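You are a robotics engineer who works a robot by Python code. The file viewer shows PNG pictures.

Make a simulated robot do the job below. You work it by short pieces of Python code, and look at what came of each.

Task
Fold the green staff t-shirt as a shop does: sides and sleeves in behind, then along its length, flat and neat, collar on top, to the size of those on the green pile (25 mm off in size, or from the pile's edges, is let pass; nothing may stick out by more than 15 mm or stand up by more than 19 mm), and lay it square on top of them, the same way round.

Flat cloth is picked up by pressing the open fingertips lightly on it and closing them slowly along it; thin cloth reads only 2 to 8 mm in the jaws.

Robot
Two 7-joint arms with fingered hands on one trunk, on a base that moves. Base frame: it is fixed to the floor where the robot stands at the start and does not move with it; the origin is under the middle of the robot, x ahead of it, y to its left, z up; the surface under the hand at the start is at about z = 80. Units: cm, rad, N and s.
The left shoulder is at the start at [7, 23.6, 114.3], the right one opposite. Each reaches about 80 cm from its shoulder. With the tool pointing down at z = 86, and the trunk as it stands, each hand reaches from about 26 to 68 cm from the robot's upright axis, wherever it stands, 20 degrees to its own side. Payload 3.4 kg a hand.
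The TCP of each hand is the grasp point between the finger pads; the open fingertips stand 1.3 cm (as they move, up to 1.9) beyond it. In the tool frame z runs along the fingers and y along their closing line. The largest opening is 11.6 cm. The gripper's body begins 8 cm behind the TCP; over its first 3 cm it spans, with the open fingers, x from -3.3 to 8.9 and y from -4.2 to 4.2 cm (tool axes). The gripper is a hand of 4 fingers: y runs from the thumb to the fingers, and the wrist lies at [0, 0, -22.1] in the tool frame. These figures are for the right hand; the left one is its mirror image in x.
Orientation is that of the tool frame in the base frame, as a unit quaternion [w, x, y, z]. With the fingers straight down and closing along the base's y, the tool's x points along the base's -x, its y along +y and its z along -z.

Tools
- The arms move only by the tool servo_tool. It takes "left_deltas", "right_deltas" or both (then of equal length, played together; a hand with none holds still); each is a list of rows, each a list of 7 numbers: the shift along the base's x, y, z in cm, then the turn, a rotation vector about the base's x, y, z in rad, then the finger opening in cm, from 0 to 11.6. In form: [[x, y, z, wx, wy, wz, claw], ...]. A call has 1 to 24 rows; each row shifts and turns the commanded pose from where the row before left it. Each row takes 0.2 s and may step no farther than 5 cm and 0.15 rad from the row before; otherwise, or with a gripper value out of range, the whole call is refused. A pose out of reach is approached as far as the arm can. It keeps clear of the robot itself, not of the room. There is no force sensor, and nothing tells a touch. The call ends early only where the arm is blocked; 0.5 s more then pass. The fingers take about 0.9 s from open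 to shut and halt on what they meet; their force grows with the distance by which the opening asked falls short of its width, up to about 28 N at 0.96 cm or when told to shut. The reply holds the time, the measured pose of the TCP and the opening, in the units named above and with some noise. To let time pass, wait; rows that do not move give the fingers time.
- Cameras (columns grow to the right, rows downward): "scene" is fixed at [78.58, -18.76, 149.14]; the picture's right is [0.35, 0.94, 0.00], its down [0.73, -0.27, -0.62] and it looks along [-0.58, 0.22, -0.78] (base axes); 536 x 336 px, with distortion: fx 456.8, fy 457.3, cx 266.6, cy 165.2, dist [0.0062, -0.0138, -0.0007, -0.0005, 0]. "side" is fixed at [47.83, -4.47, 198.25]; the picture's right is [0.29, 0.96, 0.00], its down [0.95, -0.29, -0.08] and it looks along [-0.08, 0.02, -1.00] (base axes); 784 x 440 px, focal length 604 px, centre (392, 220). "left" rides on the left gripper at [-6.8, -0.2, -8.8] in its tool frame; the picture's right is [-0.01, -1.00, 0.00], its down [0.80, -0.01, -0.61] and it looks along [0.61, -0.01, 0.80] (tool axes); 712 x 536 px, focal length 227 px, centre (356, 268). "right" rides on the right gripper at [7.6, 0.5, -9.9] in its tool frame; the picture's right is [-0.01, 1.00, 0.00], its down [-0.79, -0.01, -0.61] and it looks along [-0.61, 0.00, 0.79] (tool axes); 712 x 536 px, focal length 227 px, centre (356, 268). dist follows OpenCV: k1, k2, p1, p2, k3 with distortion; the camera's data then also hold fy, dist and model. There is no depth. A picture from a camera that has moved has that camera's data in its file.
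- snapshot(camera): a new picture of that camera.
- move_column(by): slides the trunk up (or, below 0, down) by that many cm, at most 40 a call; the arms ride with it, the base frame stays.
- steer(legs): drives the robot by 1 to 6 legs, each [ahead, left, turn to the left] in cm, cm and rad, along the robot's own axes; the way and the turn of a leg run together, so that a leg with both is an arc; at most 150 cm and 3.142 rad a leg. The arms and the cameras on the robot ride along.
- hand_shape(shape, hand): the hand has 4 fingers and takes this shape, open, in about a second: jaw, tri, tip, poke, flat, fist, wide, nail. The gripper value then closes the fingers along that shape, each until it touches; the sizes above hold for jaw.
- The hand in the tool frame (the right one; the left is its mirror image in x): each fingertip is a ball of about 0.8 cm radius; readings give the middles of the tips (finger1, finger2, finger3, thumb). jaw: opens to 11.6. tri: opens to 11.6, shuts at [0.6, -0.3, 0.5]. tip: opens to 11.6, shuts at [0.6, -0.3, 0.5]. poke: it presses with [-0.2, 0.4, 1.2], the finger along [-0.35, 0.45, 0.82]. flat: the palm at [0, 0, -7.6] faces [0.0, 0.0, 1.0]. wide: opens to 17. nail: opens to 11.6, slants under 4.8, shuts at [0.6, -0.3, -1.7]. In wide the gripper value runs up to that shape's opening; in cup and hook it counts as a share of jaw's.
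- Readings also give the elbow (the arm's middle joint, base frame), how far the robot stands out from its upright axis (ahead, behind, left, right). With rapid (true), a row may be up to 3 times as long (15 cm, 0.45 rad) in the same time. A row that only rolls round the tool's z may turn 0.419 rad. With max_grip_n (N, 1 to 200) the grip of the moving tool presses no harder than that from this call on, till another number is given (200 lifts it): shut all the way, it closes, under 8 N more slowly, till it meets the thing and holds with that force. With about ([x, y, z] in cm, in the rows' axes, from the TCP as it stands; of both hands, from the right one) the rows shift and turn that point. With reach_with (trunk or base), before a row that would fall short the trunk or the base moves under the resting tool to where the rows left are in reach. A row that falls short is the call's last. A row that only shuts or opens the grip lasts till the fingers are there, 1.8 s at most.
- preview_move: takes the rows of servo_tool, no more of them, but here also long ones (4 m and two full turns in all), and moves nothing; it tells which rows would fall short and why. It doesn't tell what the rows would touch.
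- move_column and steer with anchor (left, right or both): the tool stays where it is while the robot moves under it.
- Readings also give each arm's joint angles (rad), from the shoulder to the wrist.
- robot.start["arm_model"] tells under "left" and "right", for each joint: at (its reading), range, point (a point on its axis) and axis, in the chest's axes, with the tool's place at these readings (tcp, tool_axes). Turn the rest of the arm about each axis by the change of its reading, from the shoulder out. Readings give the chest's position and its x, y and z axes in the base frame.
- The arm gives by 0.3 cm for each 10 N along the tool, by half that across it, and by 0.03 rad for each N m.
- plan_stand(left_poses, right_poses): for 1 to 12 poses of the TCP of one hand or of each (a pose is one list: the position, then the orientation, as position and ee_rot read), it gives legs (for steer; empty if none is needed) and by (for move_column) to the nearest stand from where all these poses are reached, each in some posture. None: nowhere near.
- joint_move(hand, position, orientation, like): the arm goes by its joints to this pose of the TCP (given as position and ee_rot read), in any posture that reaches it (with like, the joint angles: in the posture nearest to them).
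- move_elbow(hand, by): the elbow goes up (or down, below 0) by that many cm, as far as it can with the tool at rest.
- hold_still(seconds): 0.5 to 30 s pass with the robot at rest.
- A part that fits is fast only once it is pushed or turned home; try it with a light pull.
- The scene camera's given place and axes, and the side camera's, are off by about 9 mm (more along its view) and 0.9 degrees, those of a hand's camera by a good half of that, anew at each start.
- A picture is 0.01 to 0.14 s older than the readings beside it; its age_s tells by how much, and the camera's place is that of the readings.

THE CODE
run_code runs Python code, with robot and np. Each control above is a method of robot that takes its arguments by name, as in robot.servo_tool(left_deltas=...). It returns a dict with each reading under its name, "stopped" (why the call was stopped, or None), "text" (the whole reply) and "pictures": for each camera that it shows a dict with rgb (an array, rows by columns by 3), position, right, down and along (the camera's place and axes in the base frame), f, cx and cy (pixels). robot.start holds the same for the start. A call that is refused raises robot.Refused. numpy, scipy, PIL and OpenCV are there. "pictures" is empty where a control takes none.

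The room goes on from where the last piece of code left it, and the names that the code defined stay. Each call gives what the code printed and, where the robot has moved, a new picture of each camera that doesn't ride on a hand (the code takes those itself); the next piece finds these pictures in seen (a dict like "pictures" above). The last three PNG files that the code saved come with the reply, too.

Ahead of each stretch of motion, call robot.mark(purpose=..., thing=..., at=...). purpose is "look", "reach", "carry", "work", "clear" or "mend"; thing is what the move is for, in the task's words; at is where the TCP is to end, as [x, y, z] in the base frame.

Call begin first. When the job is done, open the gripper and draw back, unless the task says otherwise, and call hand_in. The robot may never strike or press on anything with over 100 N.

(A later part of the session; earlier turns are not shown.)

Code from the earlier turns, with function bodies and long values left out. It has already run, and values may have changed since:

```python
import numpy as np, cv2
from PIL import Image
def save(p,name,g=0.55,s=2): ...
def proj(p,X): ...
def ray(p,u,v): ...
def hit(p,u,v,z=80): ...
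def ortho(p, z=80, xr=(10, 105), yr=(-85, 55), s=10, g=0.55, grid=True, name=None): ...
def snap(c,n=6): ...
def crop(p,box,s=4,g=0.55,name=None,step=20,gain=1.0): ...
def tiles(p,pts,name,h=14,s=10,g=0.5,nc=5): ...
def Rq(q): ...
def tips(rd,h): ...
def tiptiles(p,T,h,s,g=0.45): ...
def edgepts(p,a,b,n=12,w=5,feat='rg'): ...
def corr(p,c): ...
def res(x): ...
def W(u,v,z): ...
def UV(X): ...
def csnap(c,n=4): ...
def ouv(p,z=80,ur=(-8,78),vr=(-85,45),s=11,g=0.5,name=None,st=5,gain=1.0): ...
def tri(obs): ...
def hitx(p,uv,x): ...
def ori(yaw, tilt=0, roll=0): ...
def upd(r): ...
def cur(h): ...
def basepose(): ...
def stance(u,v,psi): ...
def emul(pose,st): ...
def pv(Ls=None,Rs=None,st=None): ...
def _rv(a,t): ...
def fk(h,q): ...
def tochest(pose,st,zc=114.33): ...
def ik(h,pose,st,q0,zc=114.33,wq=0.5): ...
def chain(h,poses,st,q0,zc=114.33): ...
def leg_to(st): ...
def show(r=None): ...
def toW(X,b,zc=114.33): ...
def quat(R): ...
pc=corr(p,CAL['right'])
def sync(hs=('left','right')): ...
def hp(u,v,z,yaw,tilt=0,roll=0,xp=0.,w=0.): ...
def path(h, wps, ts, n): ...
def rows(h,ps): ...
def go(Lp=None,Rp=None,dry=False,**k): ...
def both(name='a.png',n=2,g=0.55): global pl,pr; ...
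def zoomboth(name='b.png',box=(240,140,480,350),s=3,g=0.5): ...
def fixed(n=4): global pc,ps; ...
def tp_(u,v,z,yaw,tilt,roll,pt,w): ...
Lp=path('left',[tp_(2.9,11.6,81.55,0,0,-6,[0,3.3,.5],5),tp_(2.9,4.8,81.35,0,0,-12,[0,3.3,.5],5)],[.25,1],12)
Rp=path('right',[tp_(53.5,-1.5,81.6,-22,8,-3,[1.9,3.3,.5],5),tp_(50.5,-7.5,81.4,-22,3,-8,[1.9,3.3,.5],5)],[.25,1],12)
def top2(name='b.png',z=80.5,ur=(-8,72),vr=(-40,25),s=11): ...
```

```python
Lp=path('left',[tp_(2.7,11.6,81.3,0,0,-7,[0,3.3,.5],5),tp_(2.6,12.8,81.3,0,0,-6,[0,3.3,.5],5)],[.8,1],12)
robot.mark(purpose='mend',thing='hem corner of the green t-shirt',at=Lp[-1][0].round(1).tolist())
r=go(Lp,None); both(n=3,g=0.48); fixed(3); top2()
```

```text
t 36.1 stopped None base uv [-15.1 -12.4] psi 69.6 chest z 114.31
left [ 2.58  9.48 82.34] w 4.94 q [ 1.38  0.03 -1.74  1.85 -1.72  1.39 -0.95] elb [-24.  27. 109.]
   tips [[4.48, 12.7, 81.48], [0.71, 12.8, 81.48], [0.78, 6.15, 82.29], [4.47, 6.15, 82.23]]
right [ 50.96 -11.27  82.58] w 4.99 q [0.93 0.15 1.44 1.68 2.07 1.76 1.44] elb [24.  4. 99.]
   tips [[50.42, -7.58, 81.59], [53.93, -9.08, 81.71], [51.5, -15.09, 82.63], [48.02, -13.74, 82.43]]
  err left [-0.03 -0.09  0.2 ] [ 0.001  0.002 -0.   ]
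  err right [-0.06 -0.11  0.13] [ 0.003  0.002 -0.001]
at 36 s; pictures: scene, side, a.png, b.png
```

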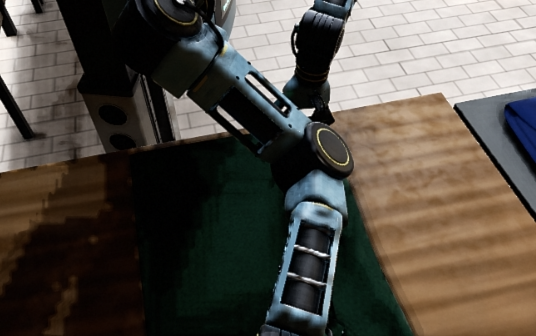

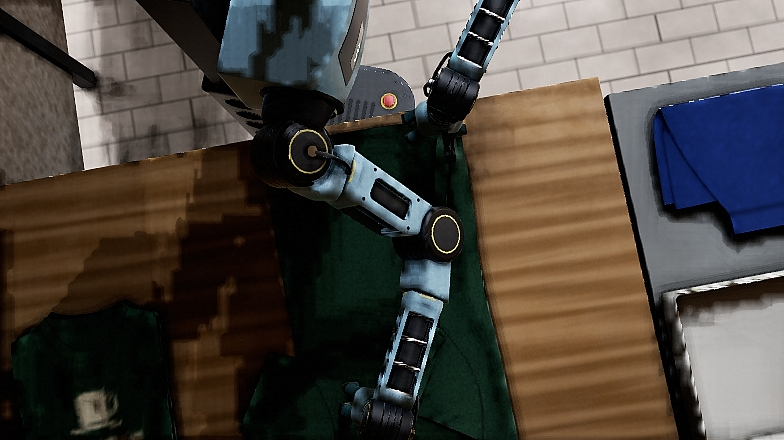

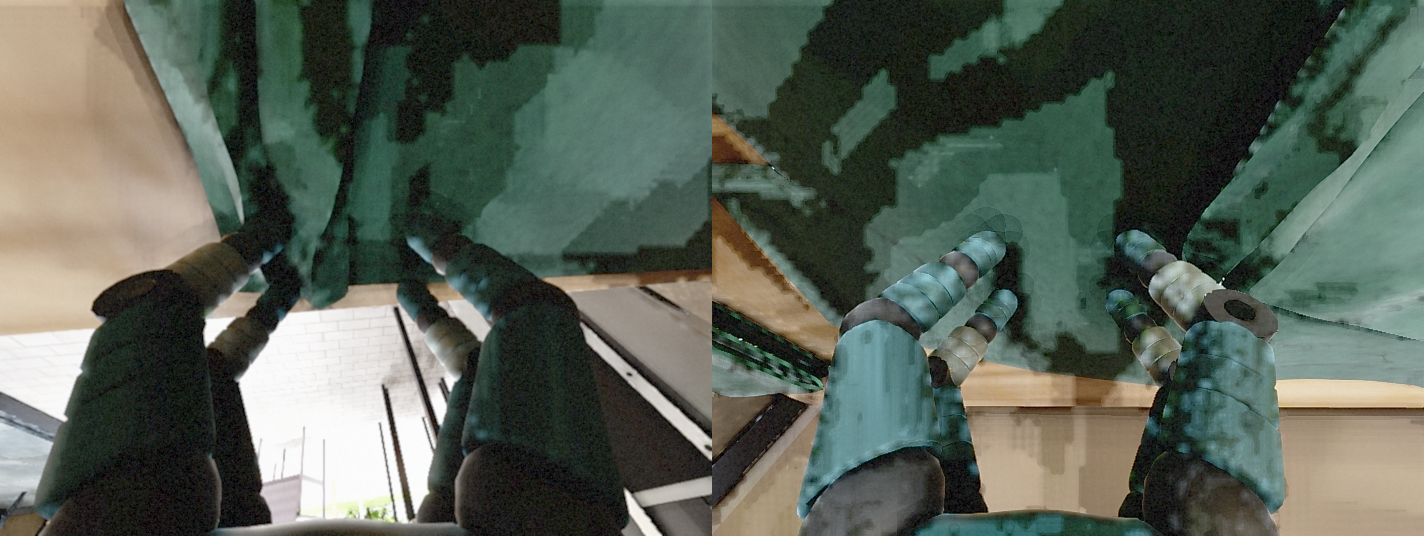

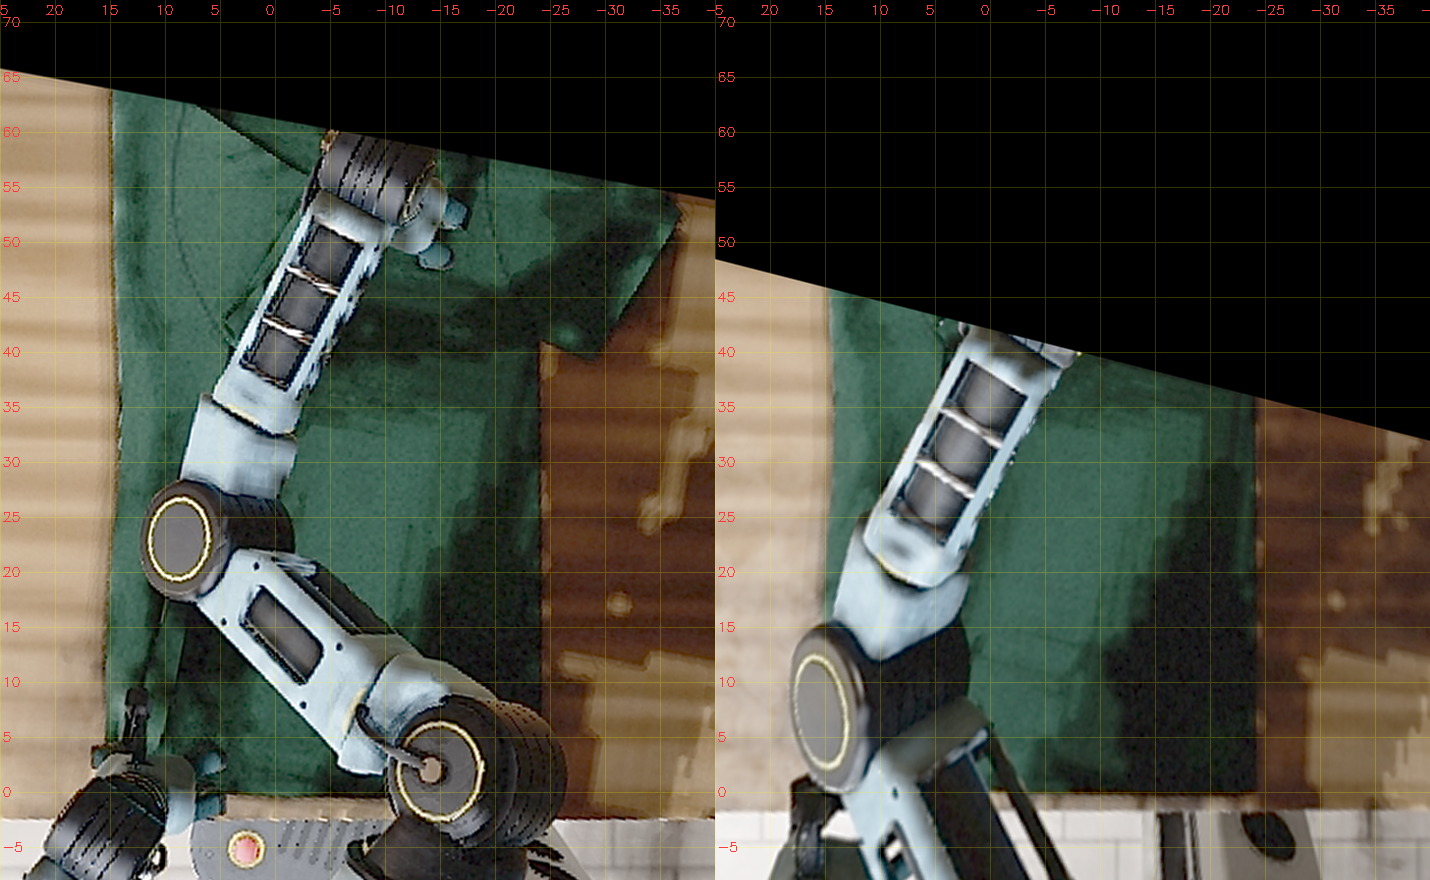

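```python
Lp=path('left',[hp(2.6,9.5,85,0,0,-4,w=4.5),hp(2.8,7,91,0,0,0,w=3)],[.4,1],7)
Rp=path('right',[hp(49.5,-10.5,85.5,-22,3,-5,xp=1.9,w=4.5),hp(48,-5,93,-28,3,0,xp=1.9,w=3)],[.4,1],7)
robot.mark(purpose='clear',thing='left flap of the green t-shirt',at=Lp[-1][0].round(1).tolist())
r=go(Lp,Rp); both(n=3,g=0.48); fixed(3); top2()
```

```text
t 38.2 stopped None base uv [-15.1 -12.4] psi 69.6 chest z 114.27
left [ 2.82  6.85 91.65] w 2.95 q [ 1.55 -0.07 -1.57  1.94 -1.6   1.58 -0.77] elb [-21.  26. 114.]
   tips [[4.67, 8.9, 91.21], [0.89, 8.89, 91.29], [0.89, 4.78, 91.24], [4.72, 4.63, 91.17]]
right [49.63 -6.   93.76] w 2.95 q [1.39 0.05 1.4  1.83 1.72 1.74 1.42] elb [ 23.  10. 110.]
   tips [[49.02, -3.23, 93.14], [52.41, -4.86, 93.35], [50.22, -8.89, 93.35], [46.96, -7.17, 93.26]]
  err left [ 0.   -0.15  0.15] [ 0.002 -0.    -0.   ]
  err right [-0.03 -0.12  0.16] [ 0.007  0.002 -0.003]
at 38 s; pictures: scene, side, a.png, b.png
```

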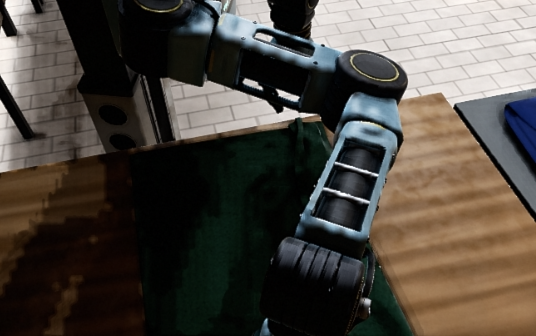

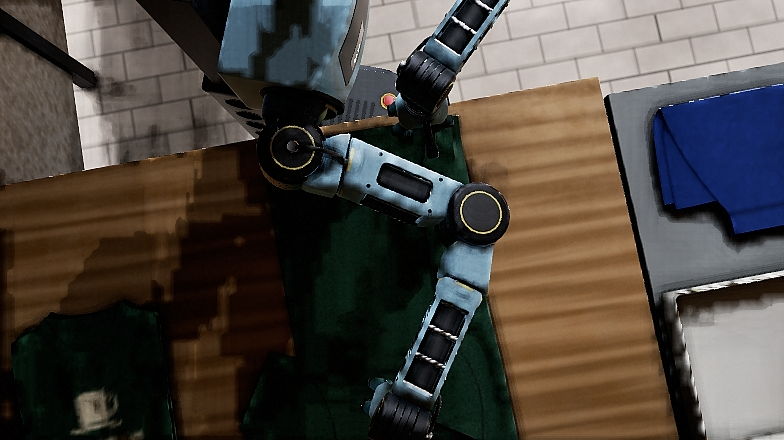

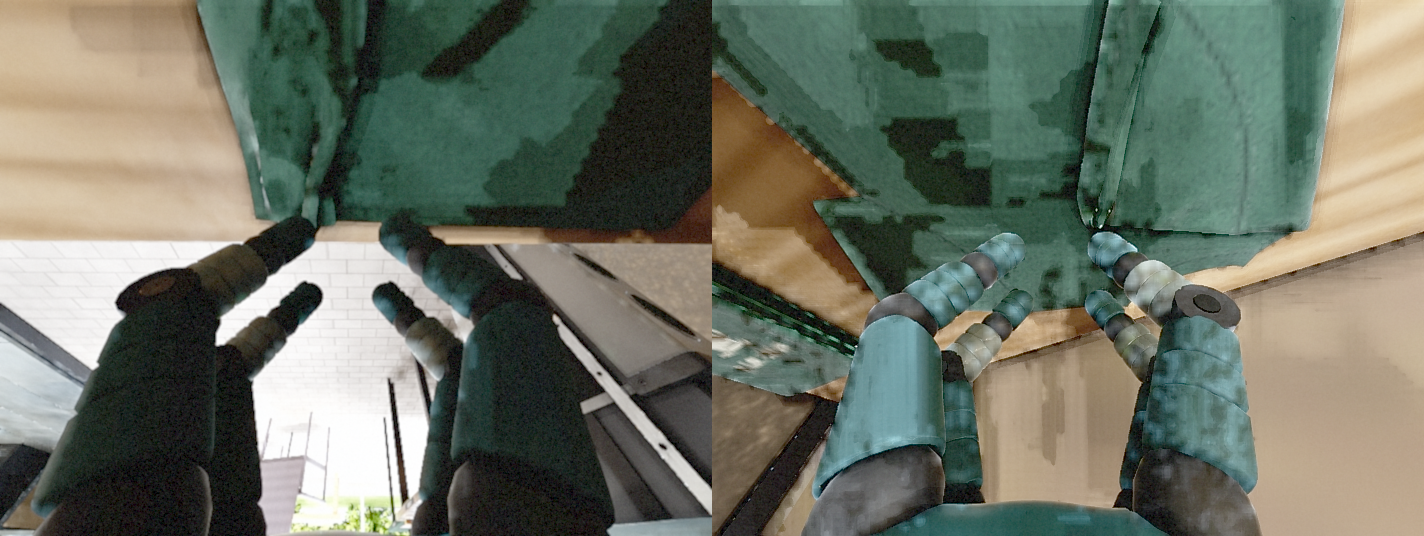

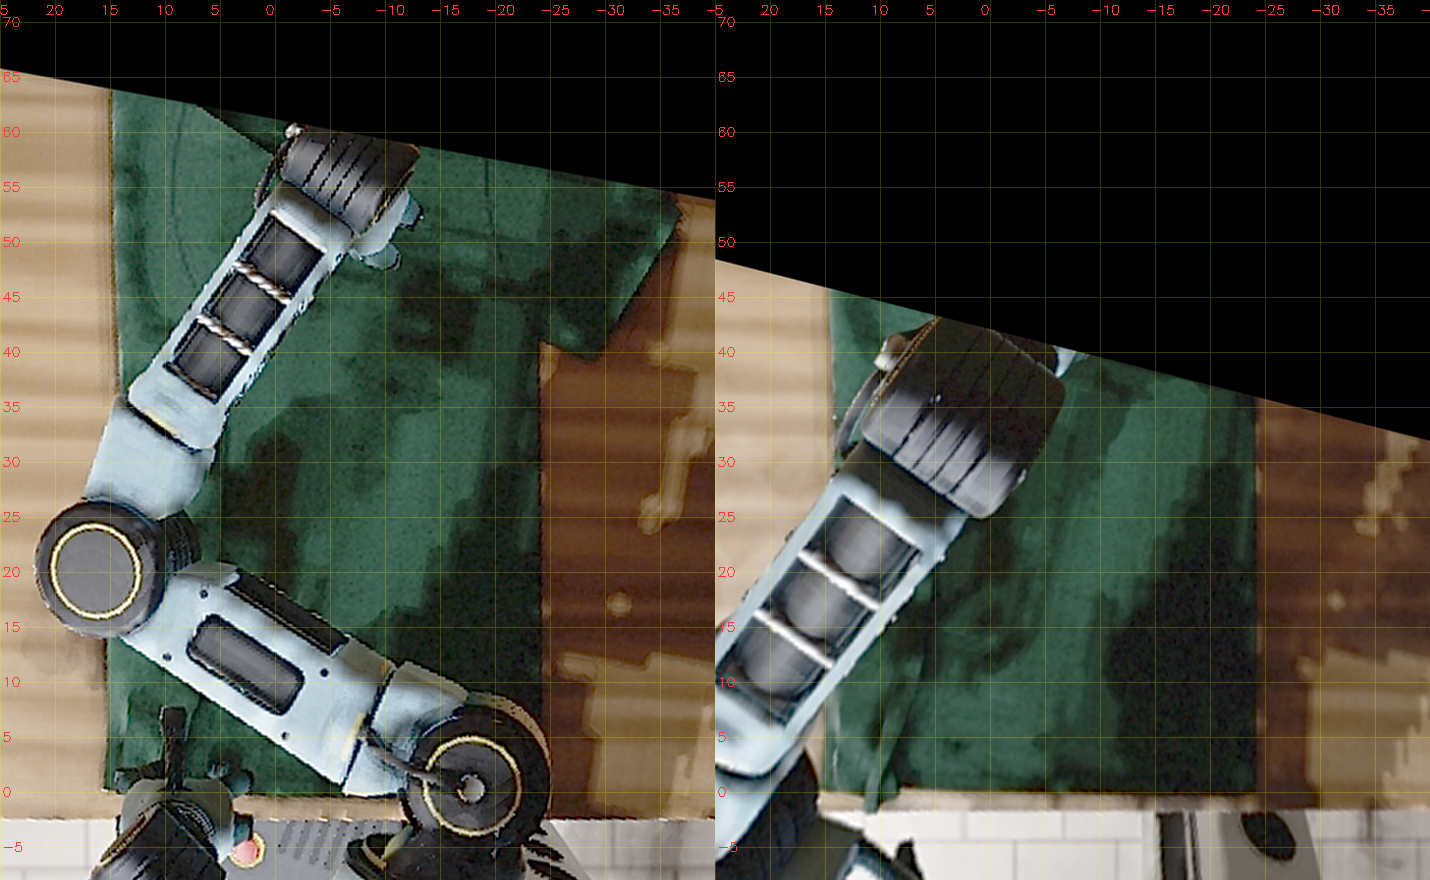

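```python
pl=csnap('left',6); pr=csnap('right',6); fixed(6)
Image.fromarray(np.hstack([crop(pl,(180,0,420,250),3,0.42),crop(pr,(330,0,570,250),3,0.5)])).save('a.png')
crop(pc,(250,100,370,220),7,0.38,'b.png')
Image.fromarray(np.hstack([ouv(pr,80.8,(35,75),(-15,20),20,g=0.5),ouv(pl,80.8,(-10,30),(-10,25),20,g=0.45)])).save('c.png')
```

```text
at 38 s; pictures: a.png, b.png, c.png
```

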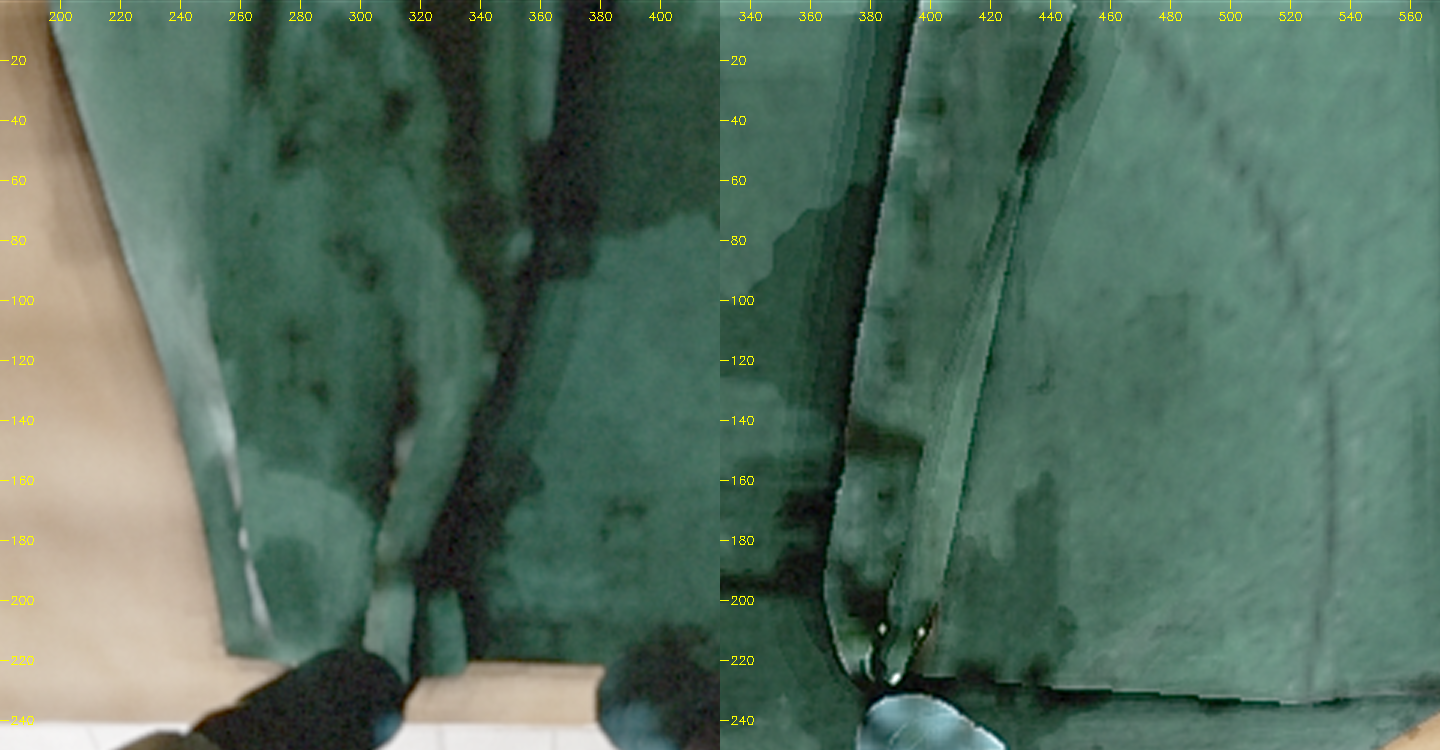

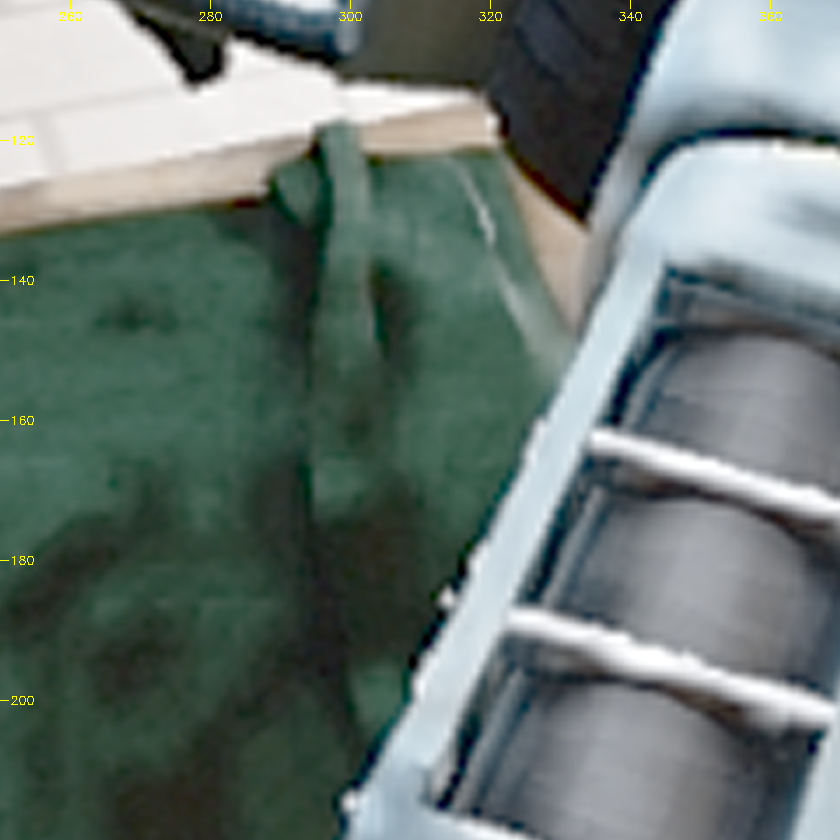

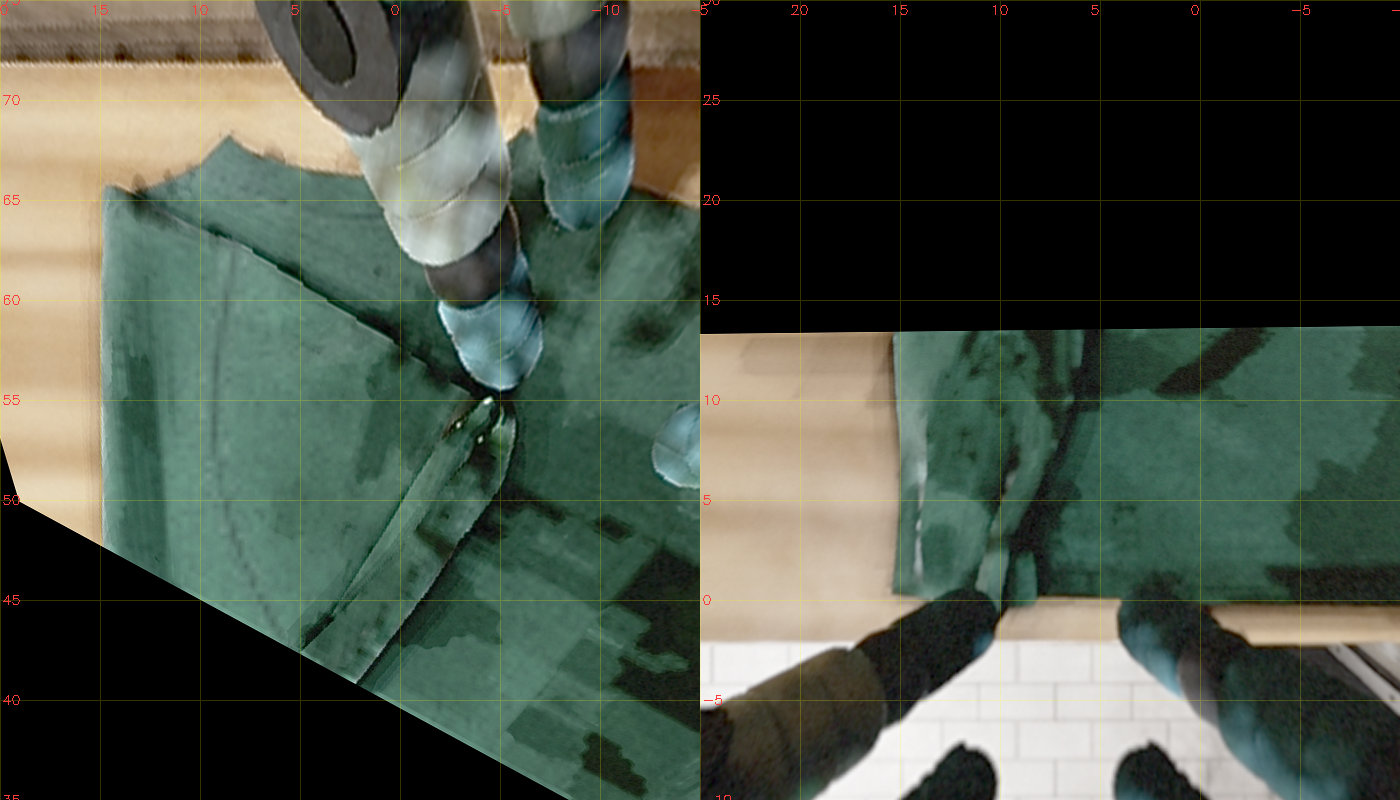

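```python
nI=np.array([-0.51,-0.86]); c0=np.array([46.8,1.3]); T3=[0,2.3,.5]
Lp=path('left',[tp_(3.2,12.9,84.5,0,0,-8,T3,3),tp_(3.2,12.7,81.85,0,0,-10,T3,3),tp_(3.2,9.0,81.75,0,0,-12,T3,3)],[.3,.55,1],14)
Rp=path('right',[tp_(*c0,84.5,-30,0,-8,T3,3),tp_(*c0,81.42,-30,0,-10,T3,3),tp_(*(c0+3.2*nI),81.38,-30,0,-10,T3,3)],[.3,.55,1],14)
robot.mark(purpose='mend',thing='turned-back edge of the left flap',at=Lp[-1][0].round(1).tolist())
r=go(Lp,Rp); both(n=3,g=0.48); fixed(3); top2()
```

```text
t 41.5 stopped None base uv [-15.1 -12.4] psi 69.6 chest z 114.27
left [ 3.16  6.71 82.85] w 2.95 q [ 1.34  0.   -1.71  1.82 -1.66  1.38 -0.96] elb [-23.  27. 108.]
   tips [[5.04, 8.8, 81.89], [1.19, 8.72, 81.92], [1.31, 4.38, 82.9], [4.96, 4.34, 82.76]]
right [44.11 -3.51 82.46] w 2.97 q [ 1.21 -0.15  1.58  1.82  1.76  1.61  1.63] elb [ 17.  11. 104.]
   tips [[43.56, -0.71, 81.52], [46.84, -2.57, 81.57], [44.54, -6.46, 82.37], [41.35, -4.61, 82.44]]
  err left [-0.06 -0.14  0.13] [ 0.005  0.006 -0.001]
  err right [ 0.01 -0.17  0.19] [ 0.002 -0.004 -0.003]
at 42 s; pictures: scene, side, a.png, b.png
```

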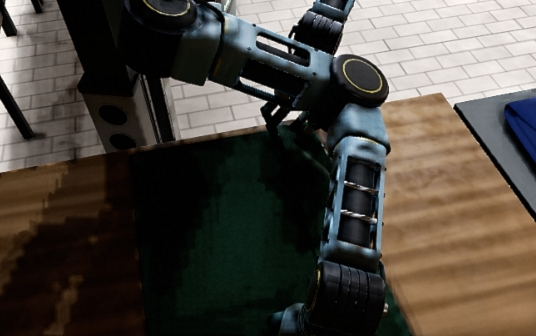

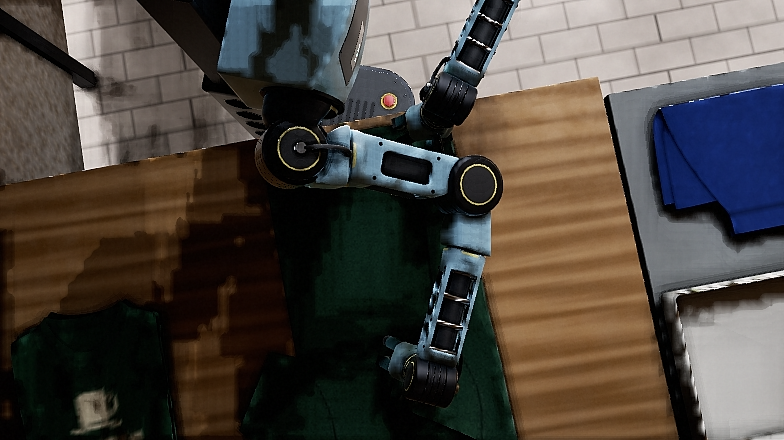

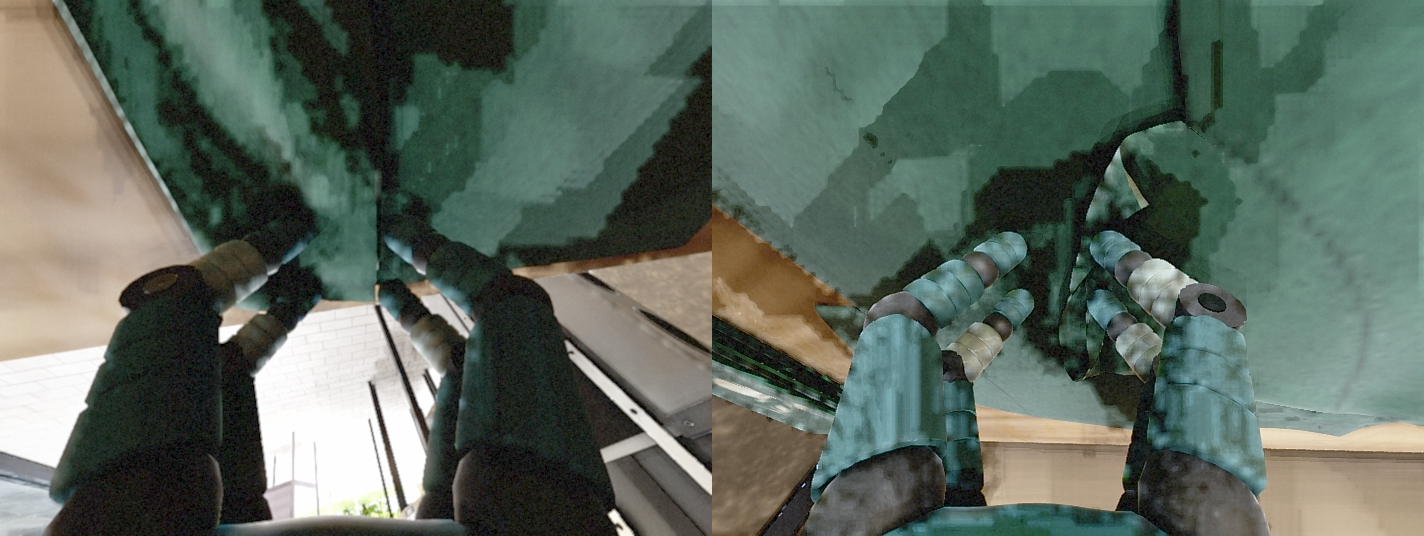

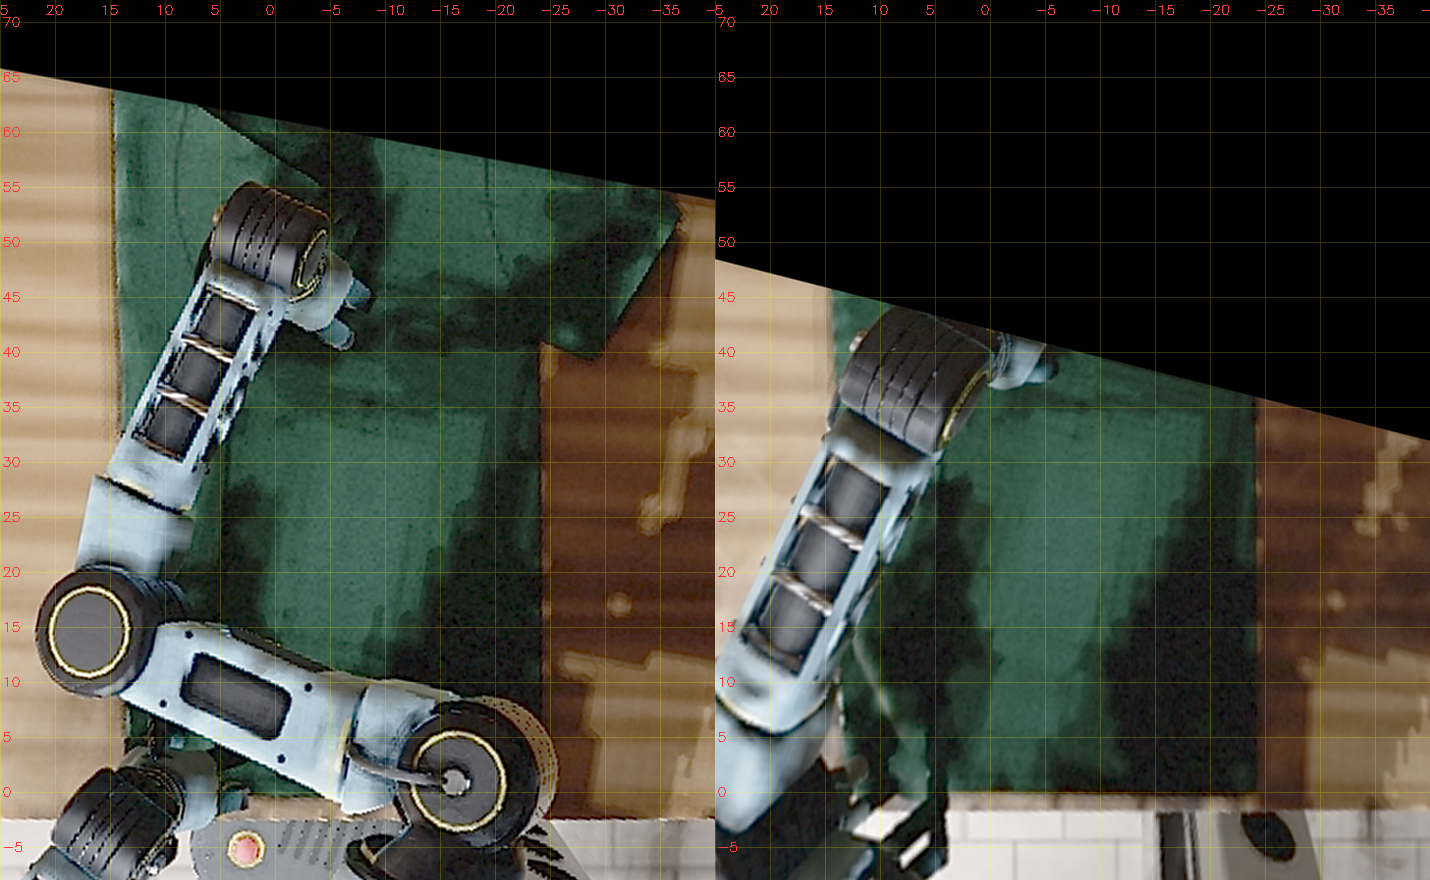

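```python
pl=csnap('left',6); pr=csnap('right',4)
Image.fromarray(np.hstack([ouv(pl,80.6,(-5,15),(-2,20),32,g=0.4,st=2),ouv(pr,80.8,(37,57),(-12,10),32,g=0.5,st=2)])).save('c.png')
crop(pl,(100,0,500,360),3,0.4,'a.png')
```

```text
at 42 s; pictures: c.png, a.png
```

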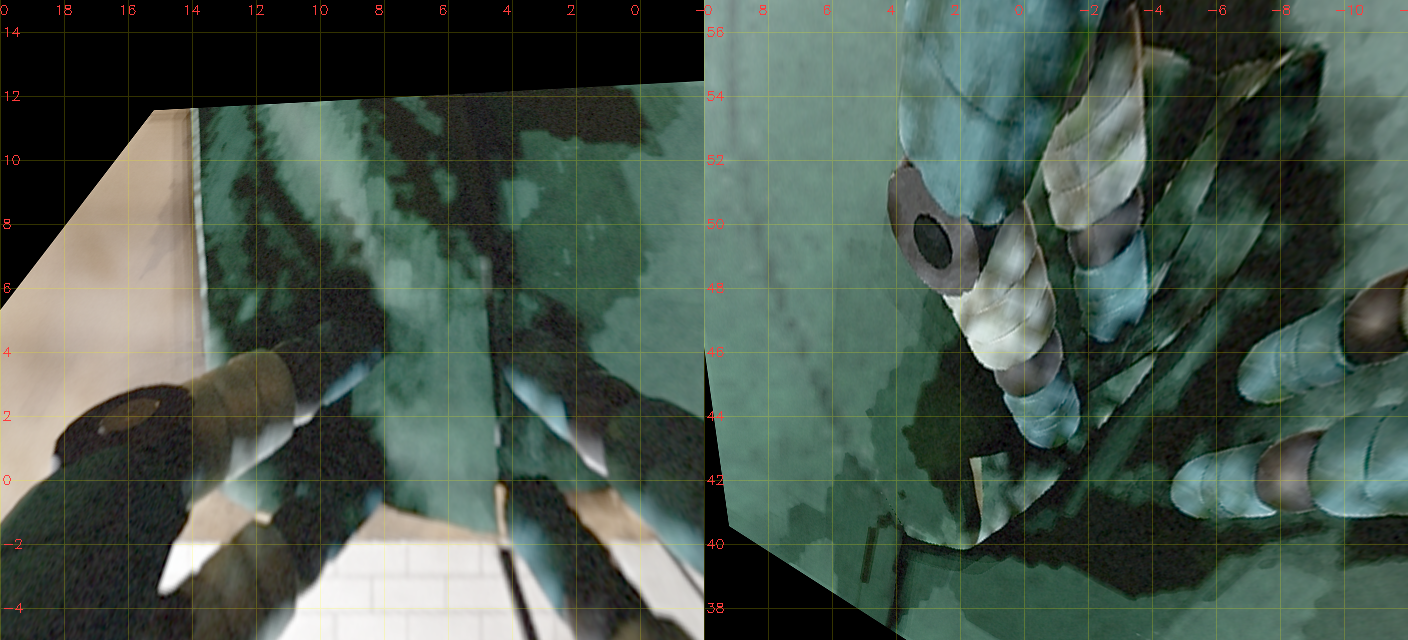

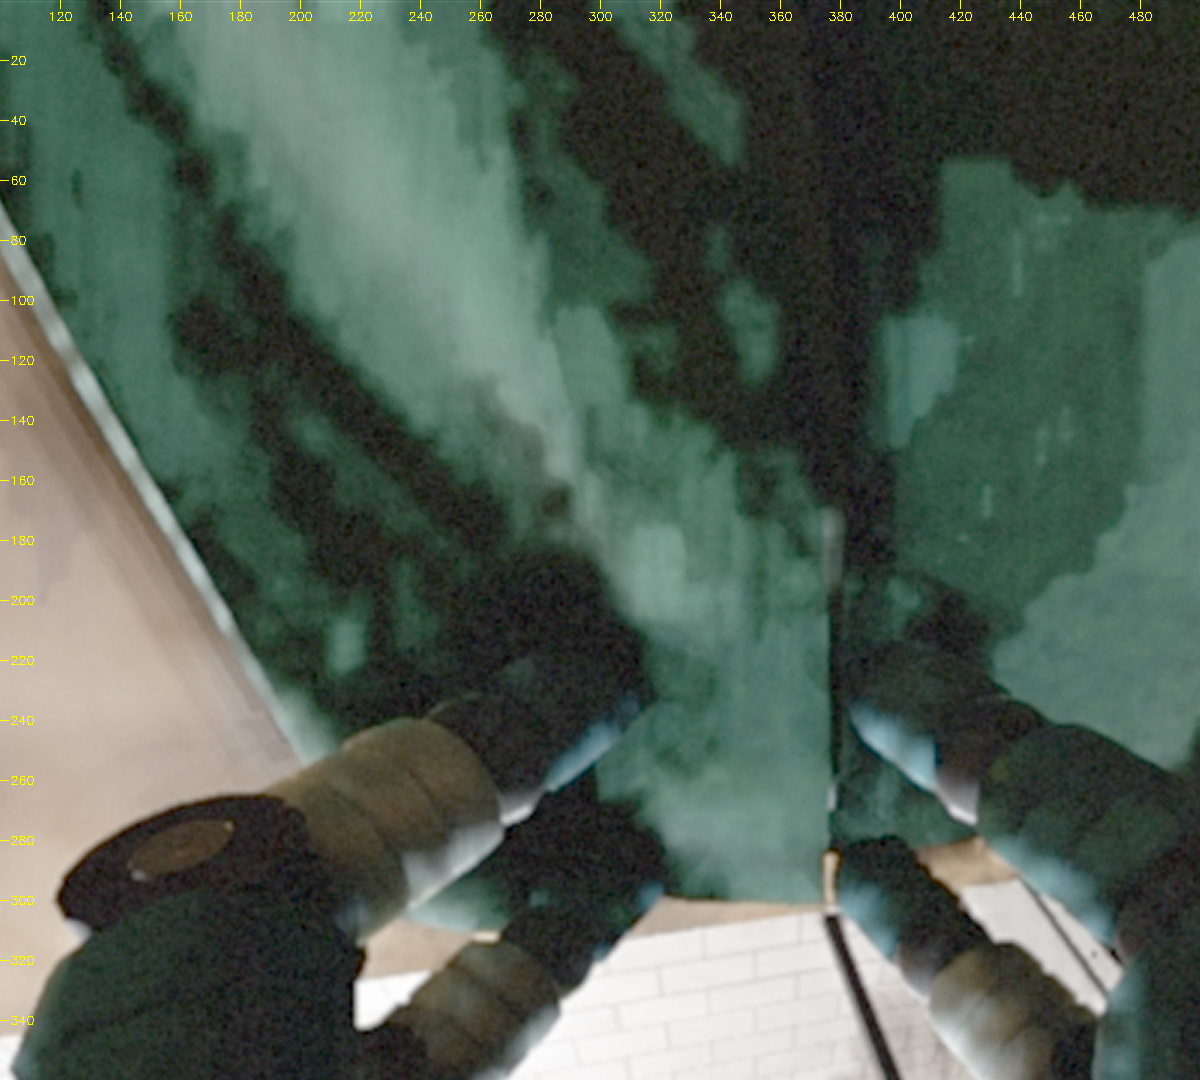

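```python
Lp=path('left',[tp_(3.2,8.9,83.5,0,0,-10,T3,3),hp(2.8,7,90,0,0,0,w=3)],[.5,1],11)
Rp=path('right',[tp_(*(c0+6.6*nI),81.45,-30,0,-10,T3,3),tp_(*(c0+7.6*nI),83,-30,0,-8,T3,3),hp(42,-7,92,-28,3,0,xp=1.9,w=3)],[.5,.68,1],11)
r=go(Lp,Rp); both(n=3,g=0.48); fixed(3); top2()
```

```text
t 44.4 stopped None base uv [-15.1 -12.4] psi 69.6 chest z 114.26
left [ 2.82  6.85 90.56] w 2.95 q [ 1.53 -0.08 -1.6   1.93 -1.61  1.57 -0.78] elb [-21.  26. 113.]
   tips [[4.71, 9.09, 90.04], [0.88, 9.14, 90.07], [0.98, 4.56, 90.14], [4.63, 4.55, 90.0]]
right [43.61 -8.08 92.75] w 2.97 q [ 1.39 -0.09  1.44  2.11  1.69  1.71  1.27] elb [ 19.  11. 110.]
   tips [[43.05, -5.19, 92.1], [46.39, -6.94, 92.33], [44.2, -10.97, 92.35], [40.93, -9.26, 92.25]]
  err left [ 0.   -0.15  0.06] [-0.004  0.004 -0.   ]
  err right [-0.06 -0.19  0.15] [ 0.003  0.003 -0.001]
at 44 s; pictures: scene, side, a.png, b.png
```

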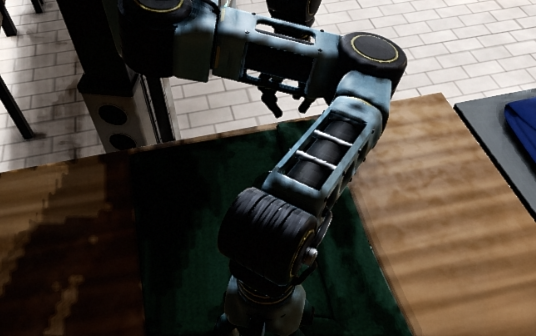

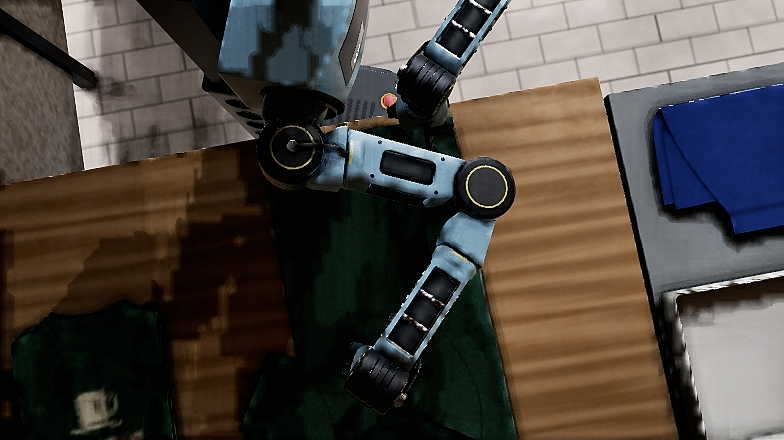

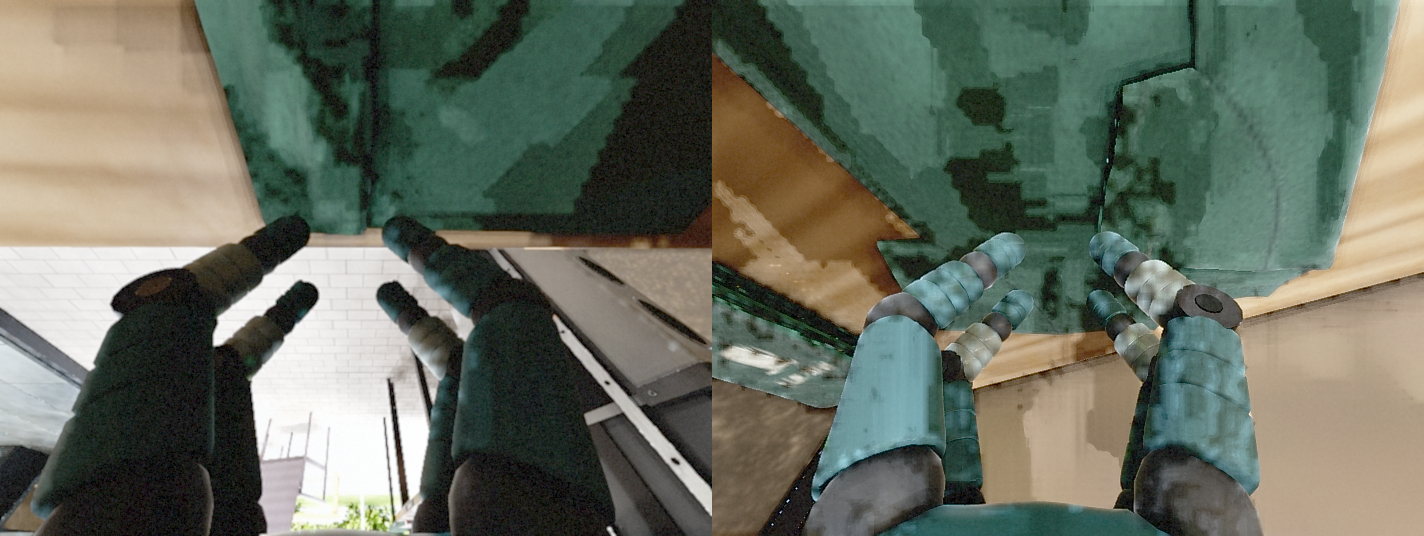

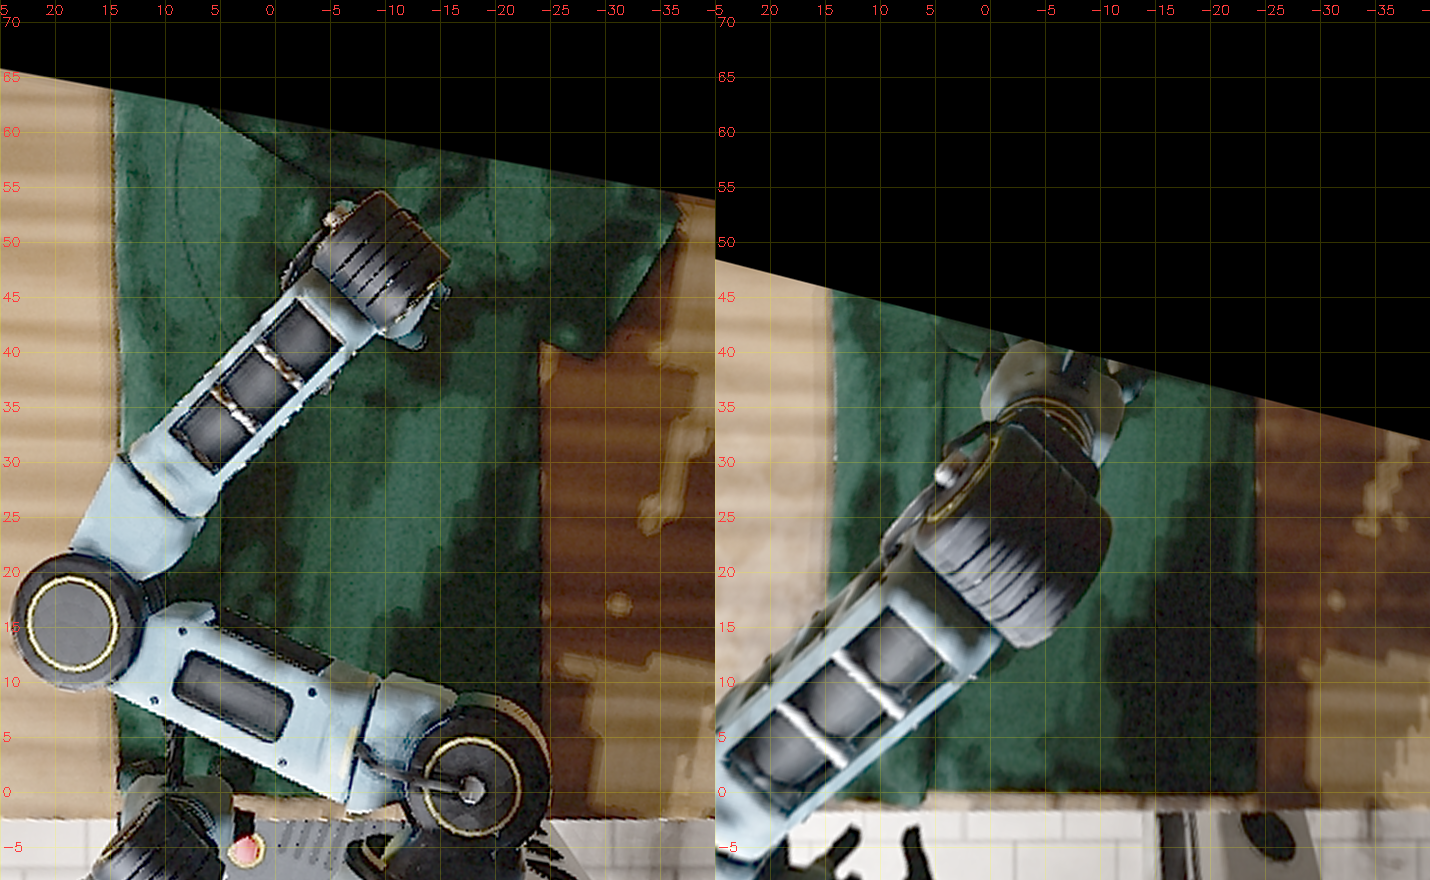

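```python
st=stance(-15.0,-38.5,70)
A=[hp(3,-21,85,0),hp(3,-21.6,81,0),hp(3,-14,86,0),hp(3,-8,82,0),hp(3,-2,82,0,0,10)]
B=[hp(51.5,-33.5,85,-30,10,xp=1.9),hp(51.5,-33.5,81,-30,10,xp=1.9),hp(52,-14,97,0,28,xp=1.9),hp(52,4,82,30,30,xp=1.9),hp(47,8,82,30,25,10,xp=1.9)]
print(pv(A,B,st))
```

```text
every row is in reach
at 44 s; pictures: scene, side
```

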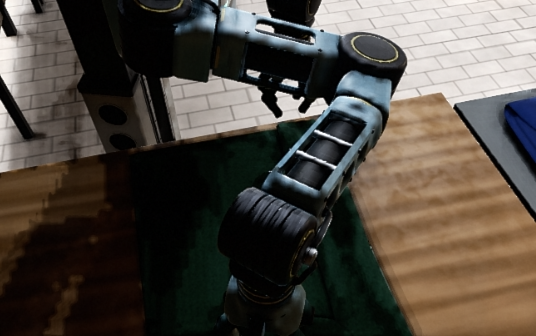

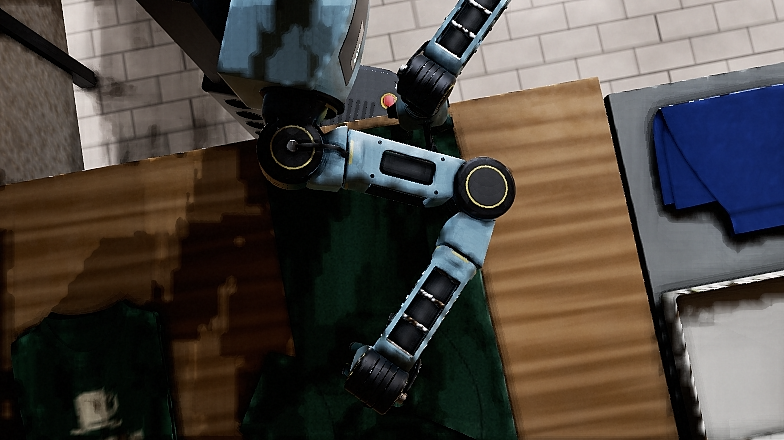

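```python
robot.mark(purpose='reach',thing='right hem corner and right sleeve of the green t-shirt',at=W(3,-21.6,81.5).round(1).tolist())
r=upd(robot.steer(legs=[leg_to(st)])); show(); sync()
both(n=3,g=0.48); fixed(5); top2()
ouv(pr,80.3,(20,78),(-85,20),13,name='c.png')
```

```text
t 46.7 stopped None base uv [-15.3 -38.2] psi 70.4 chest z 114.27
left [  2.69 -19.15  90.59] w 2.95 q [ 1.53 -0.08 -1.6   1.93 -1.61  1.57 -0.78] elb [-21.   0. 113.]
   tips [[4.56, -16.9, 90.07], [0.73, -16.88, 90.11], [0.86, -21.46, 90.17], [4.51, -21.44, 90.02]]
right [ 43.63 -33.69  92.74] w 2.97 q [ 1.39 -0.09  1.44  2.11  1.69  1.71  1.28] elb [ 19. -14. 110.]
   tips [[43.04, -30.81, 92.09], [46.39, -32.53, 92.32], [44.24, -36.58, 92.34], [40.96, -34.89, 92.24]]
at 47 s; pictures: scene, side, a.png, b.png, c.png
```

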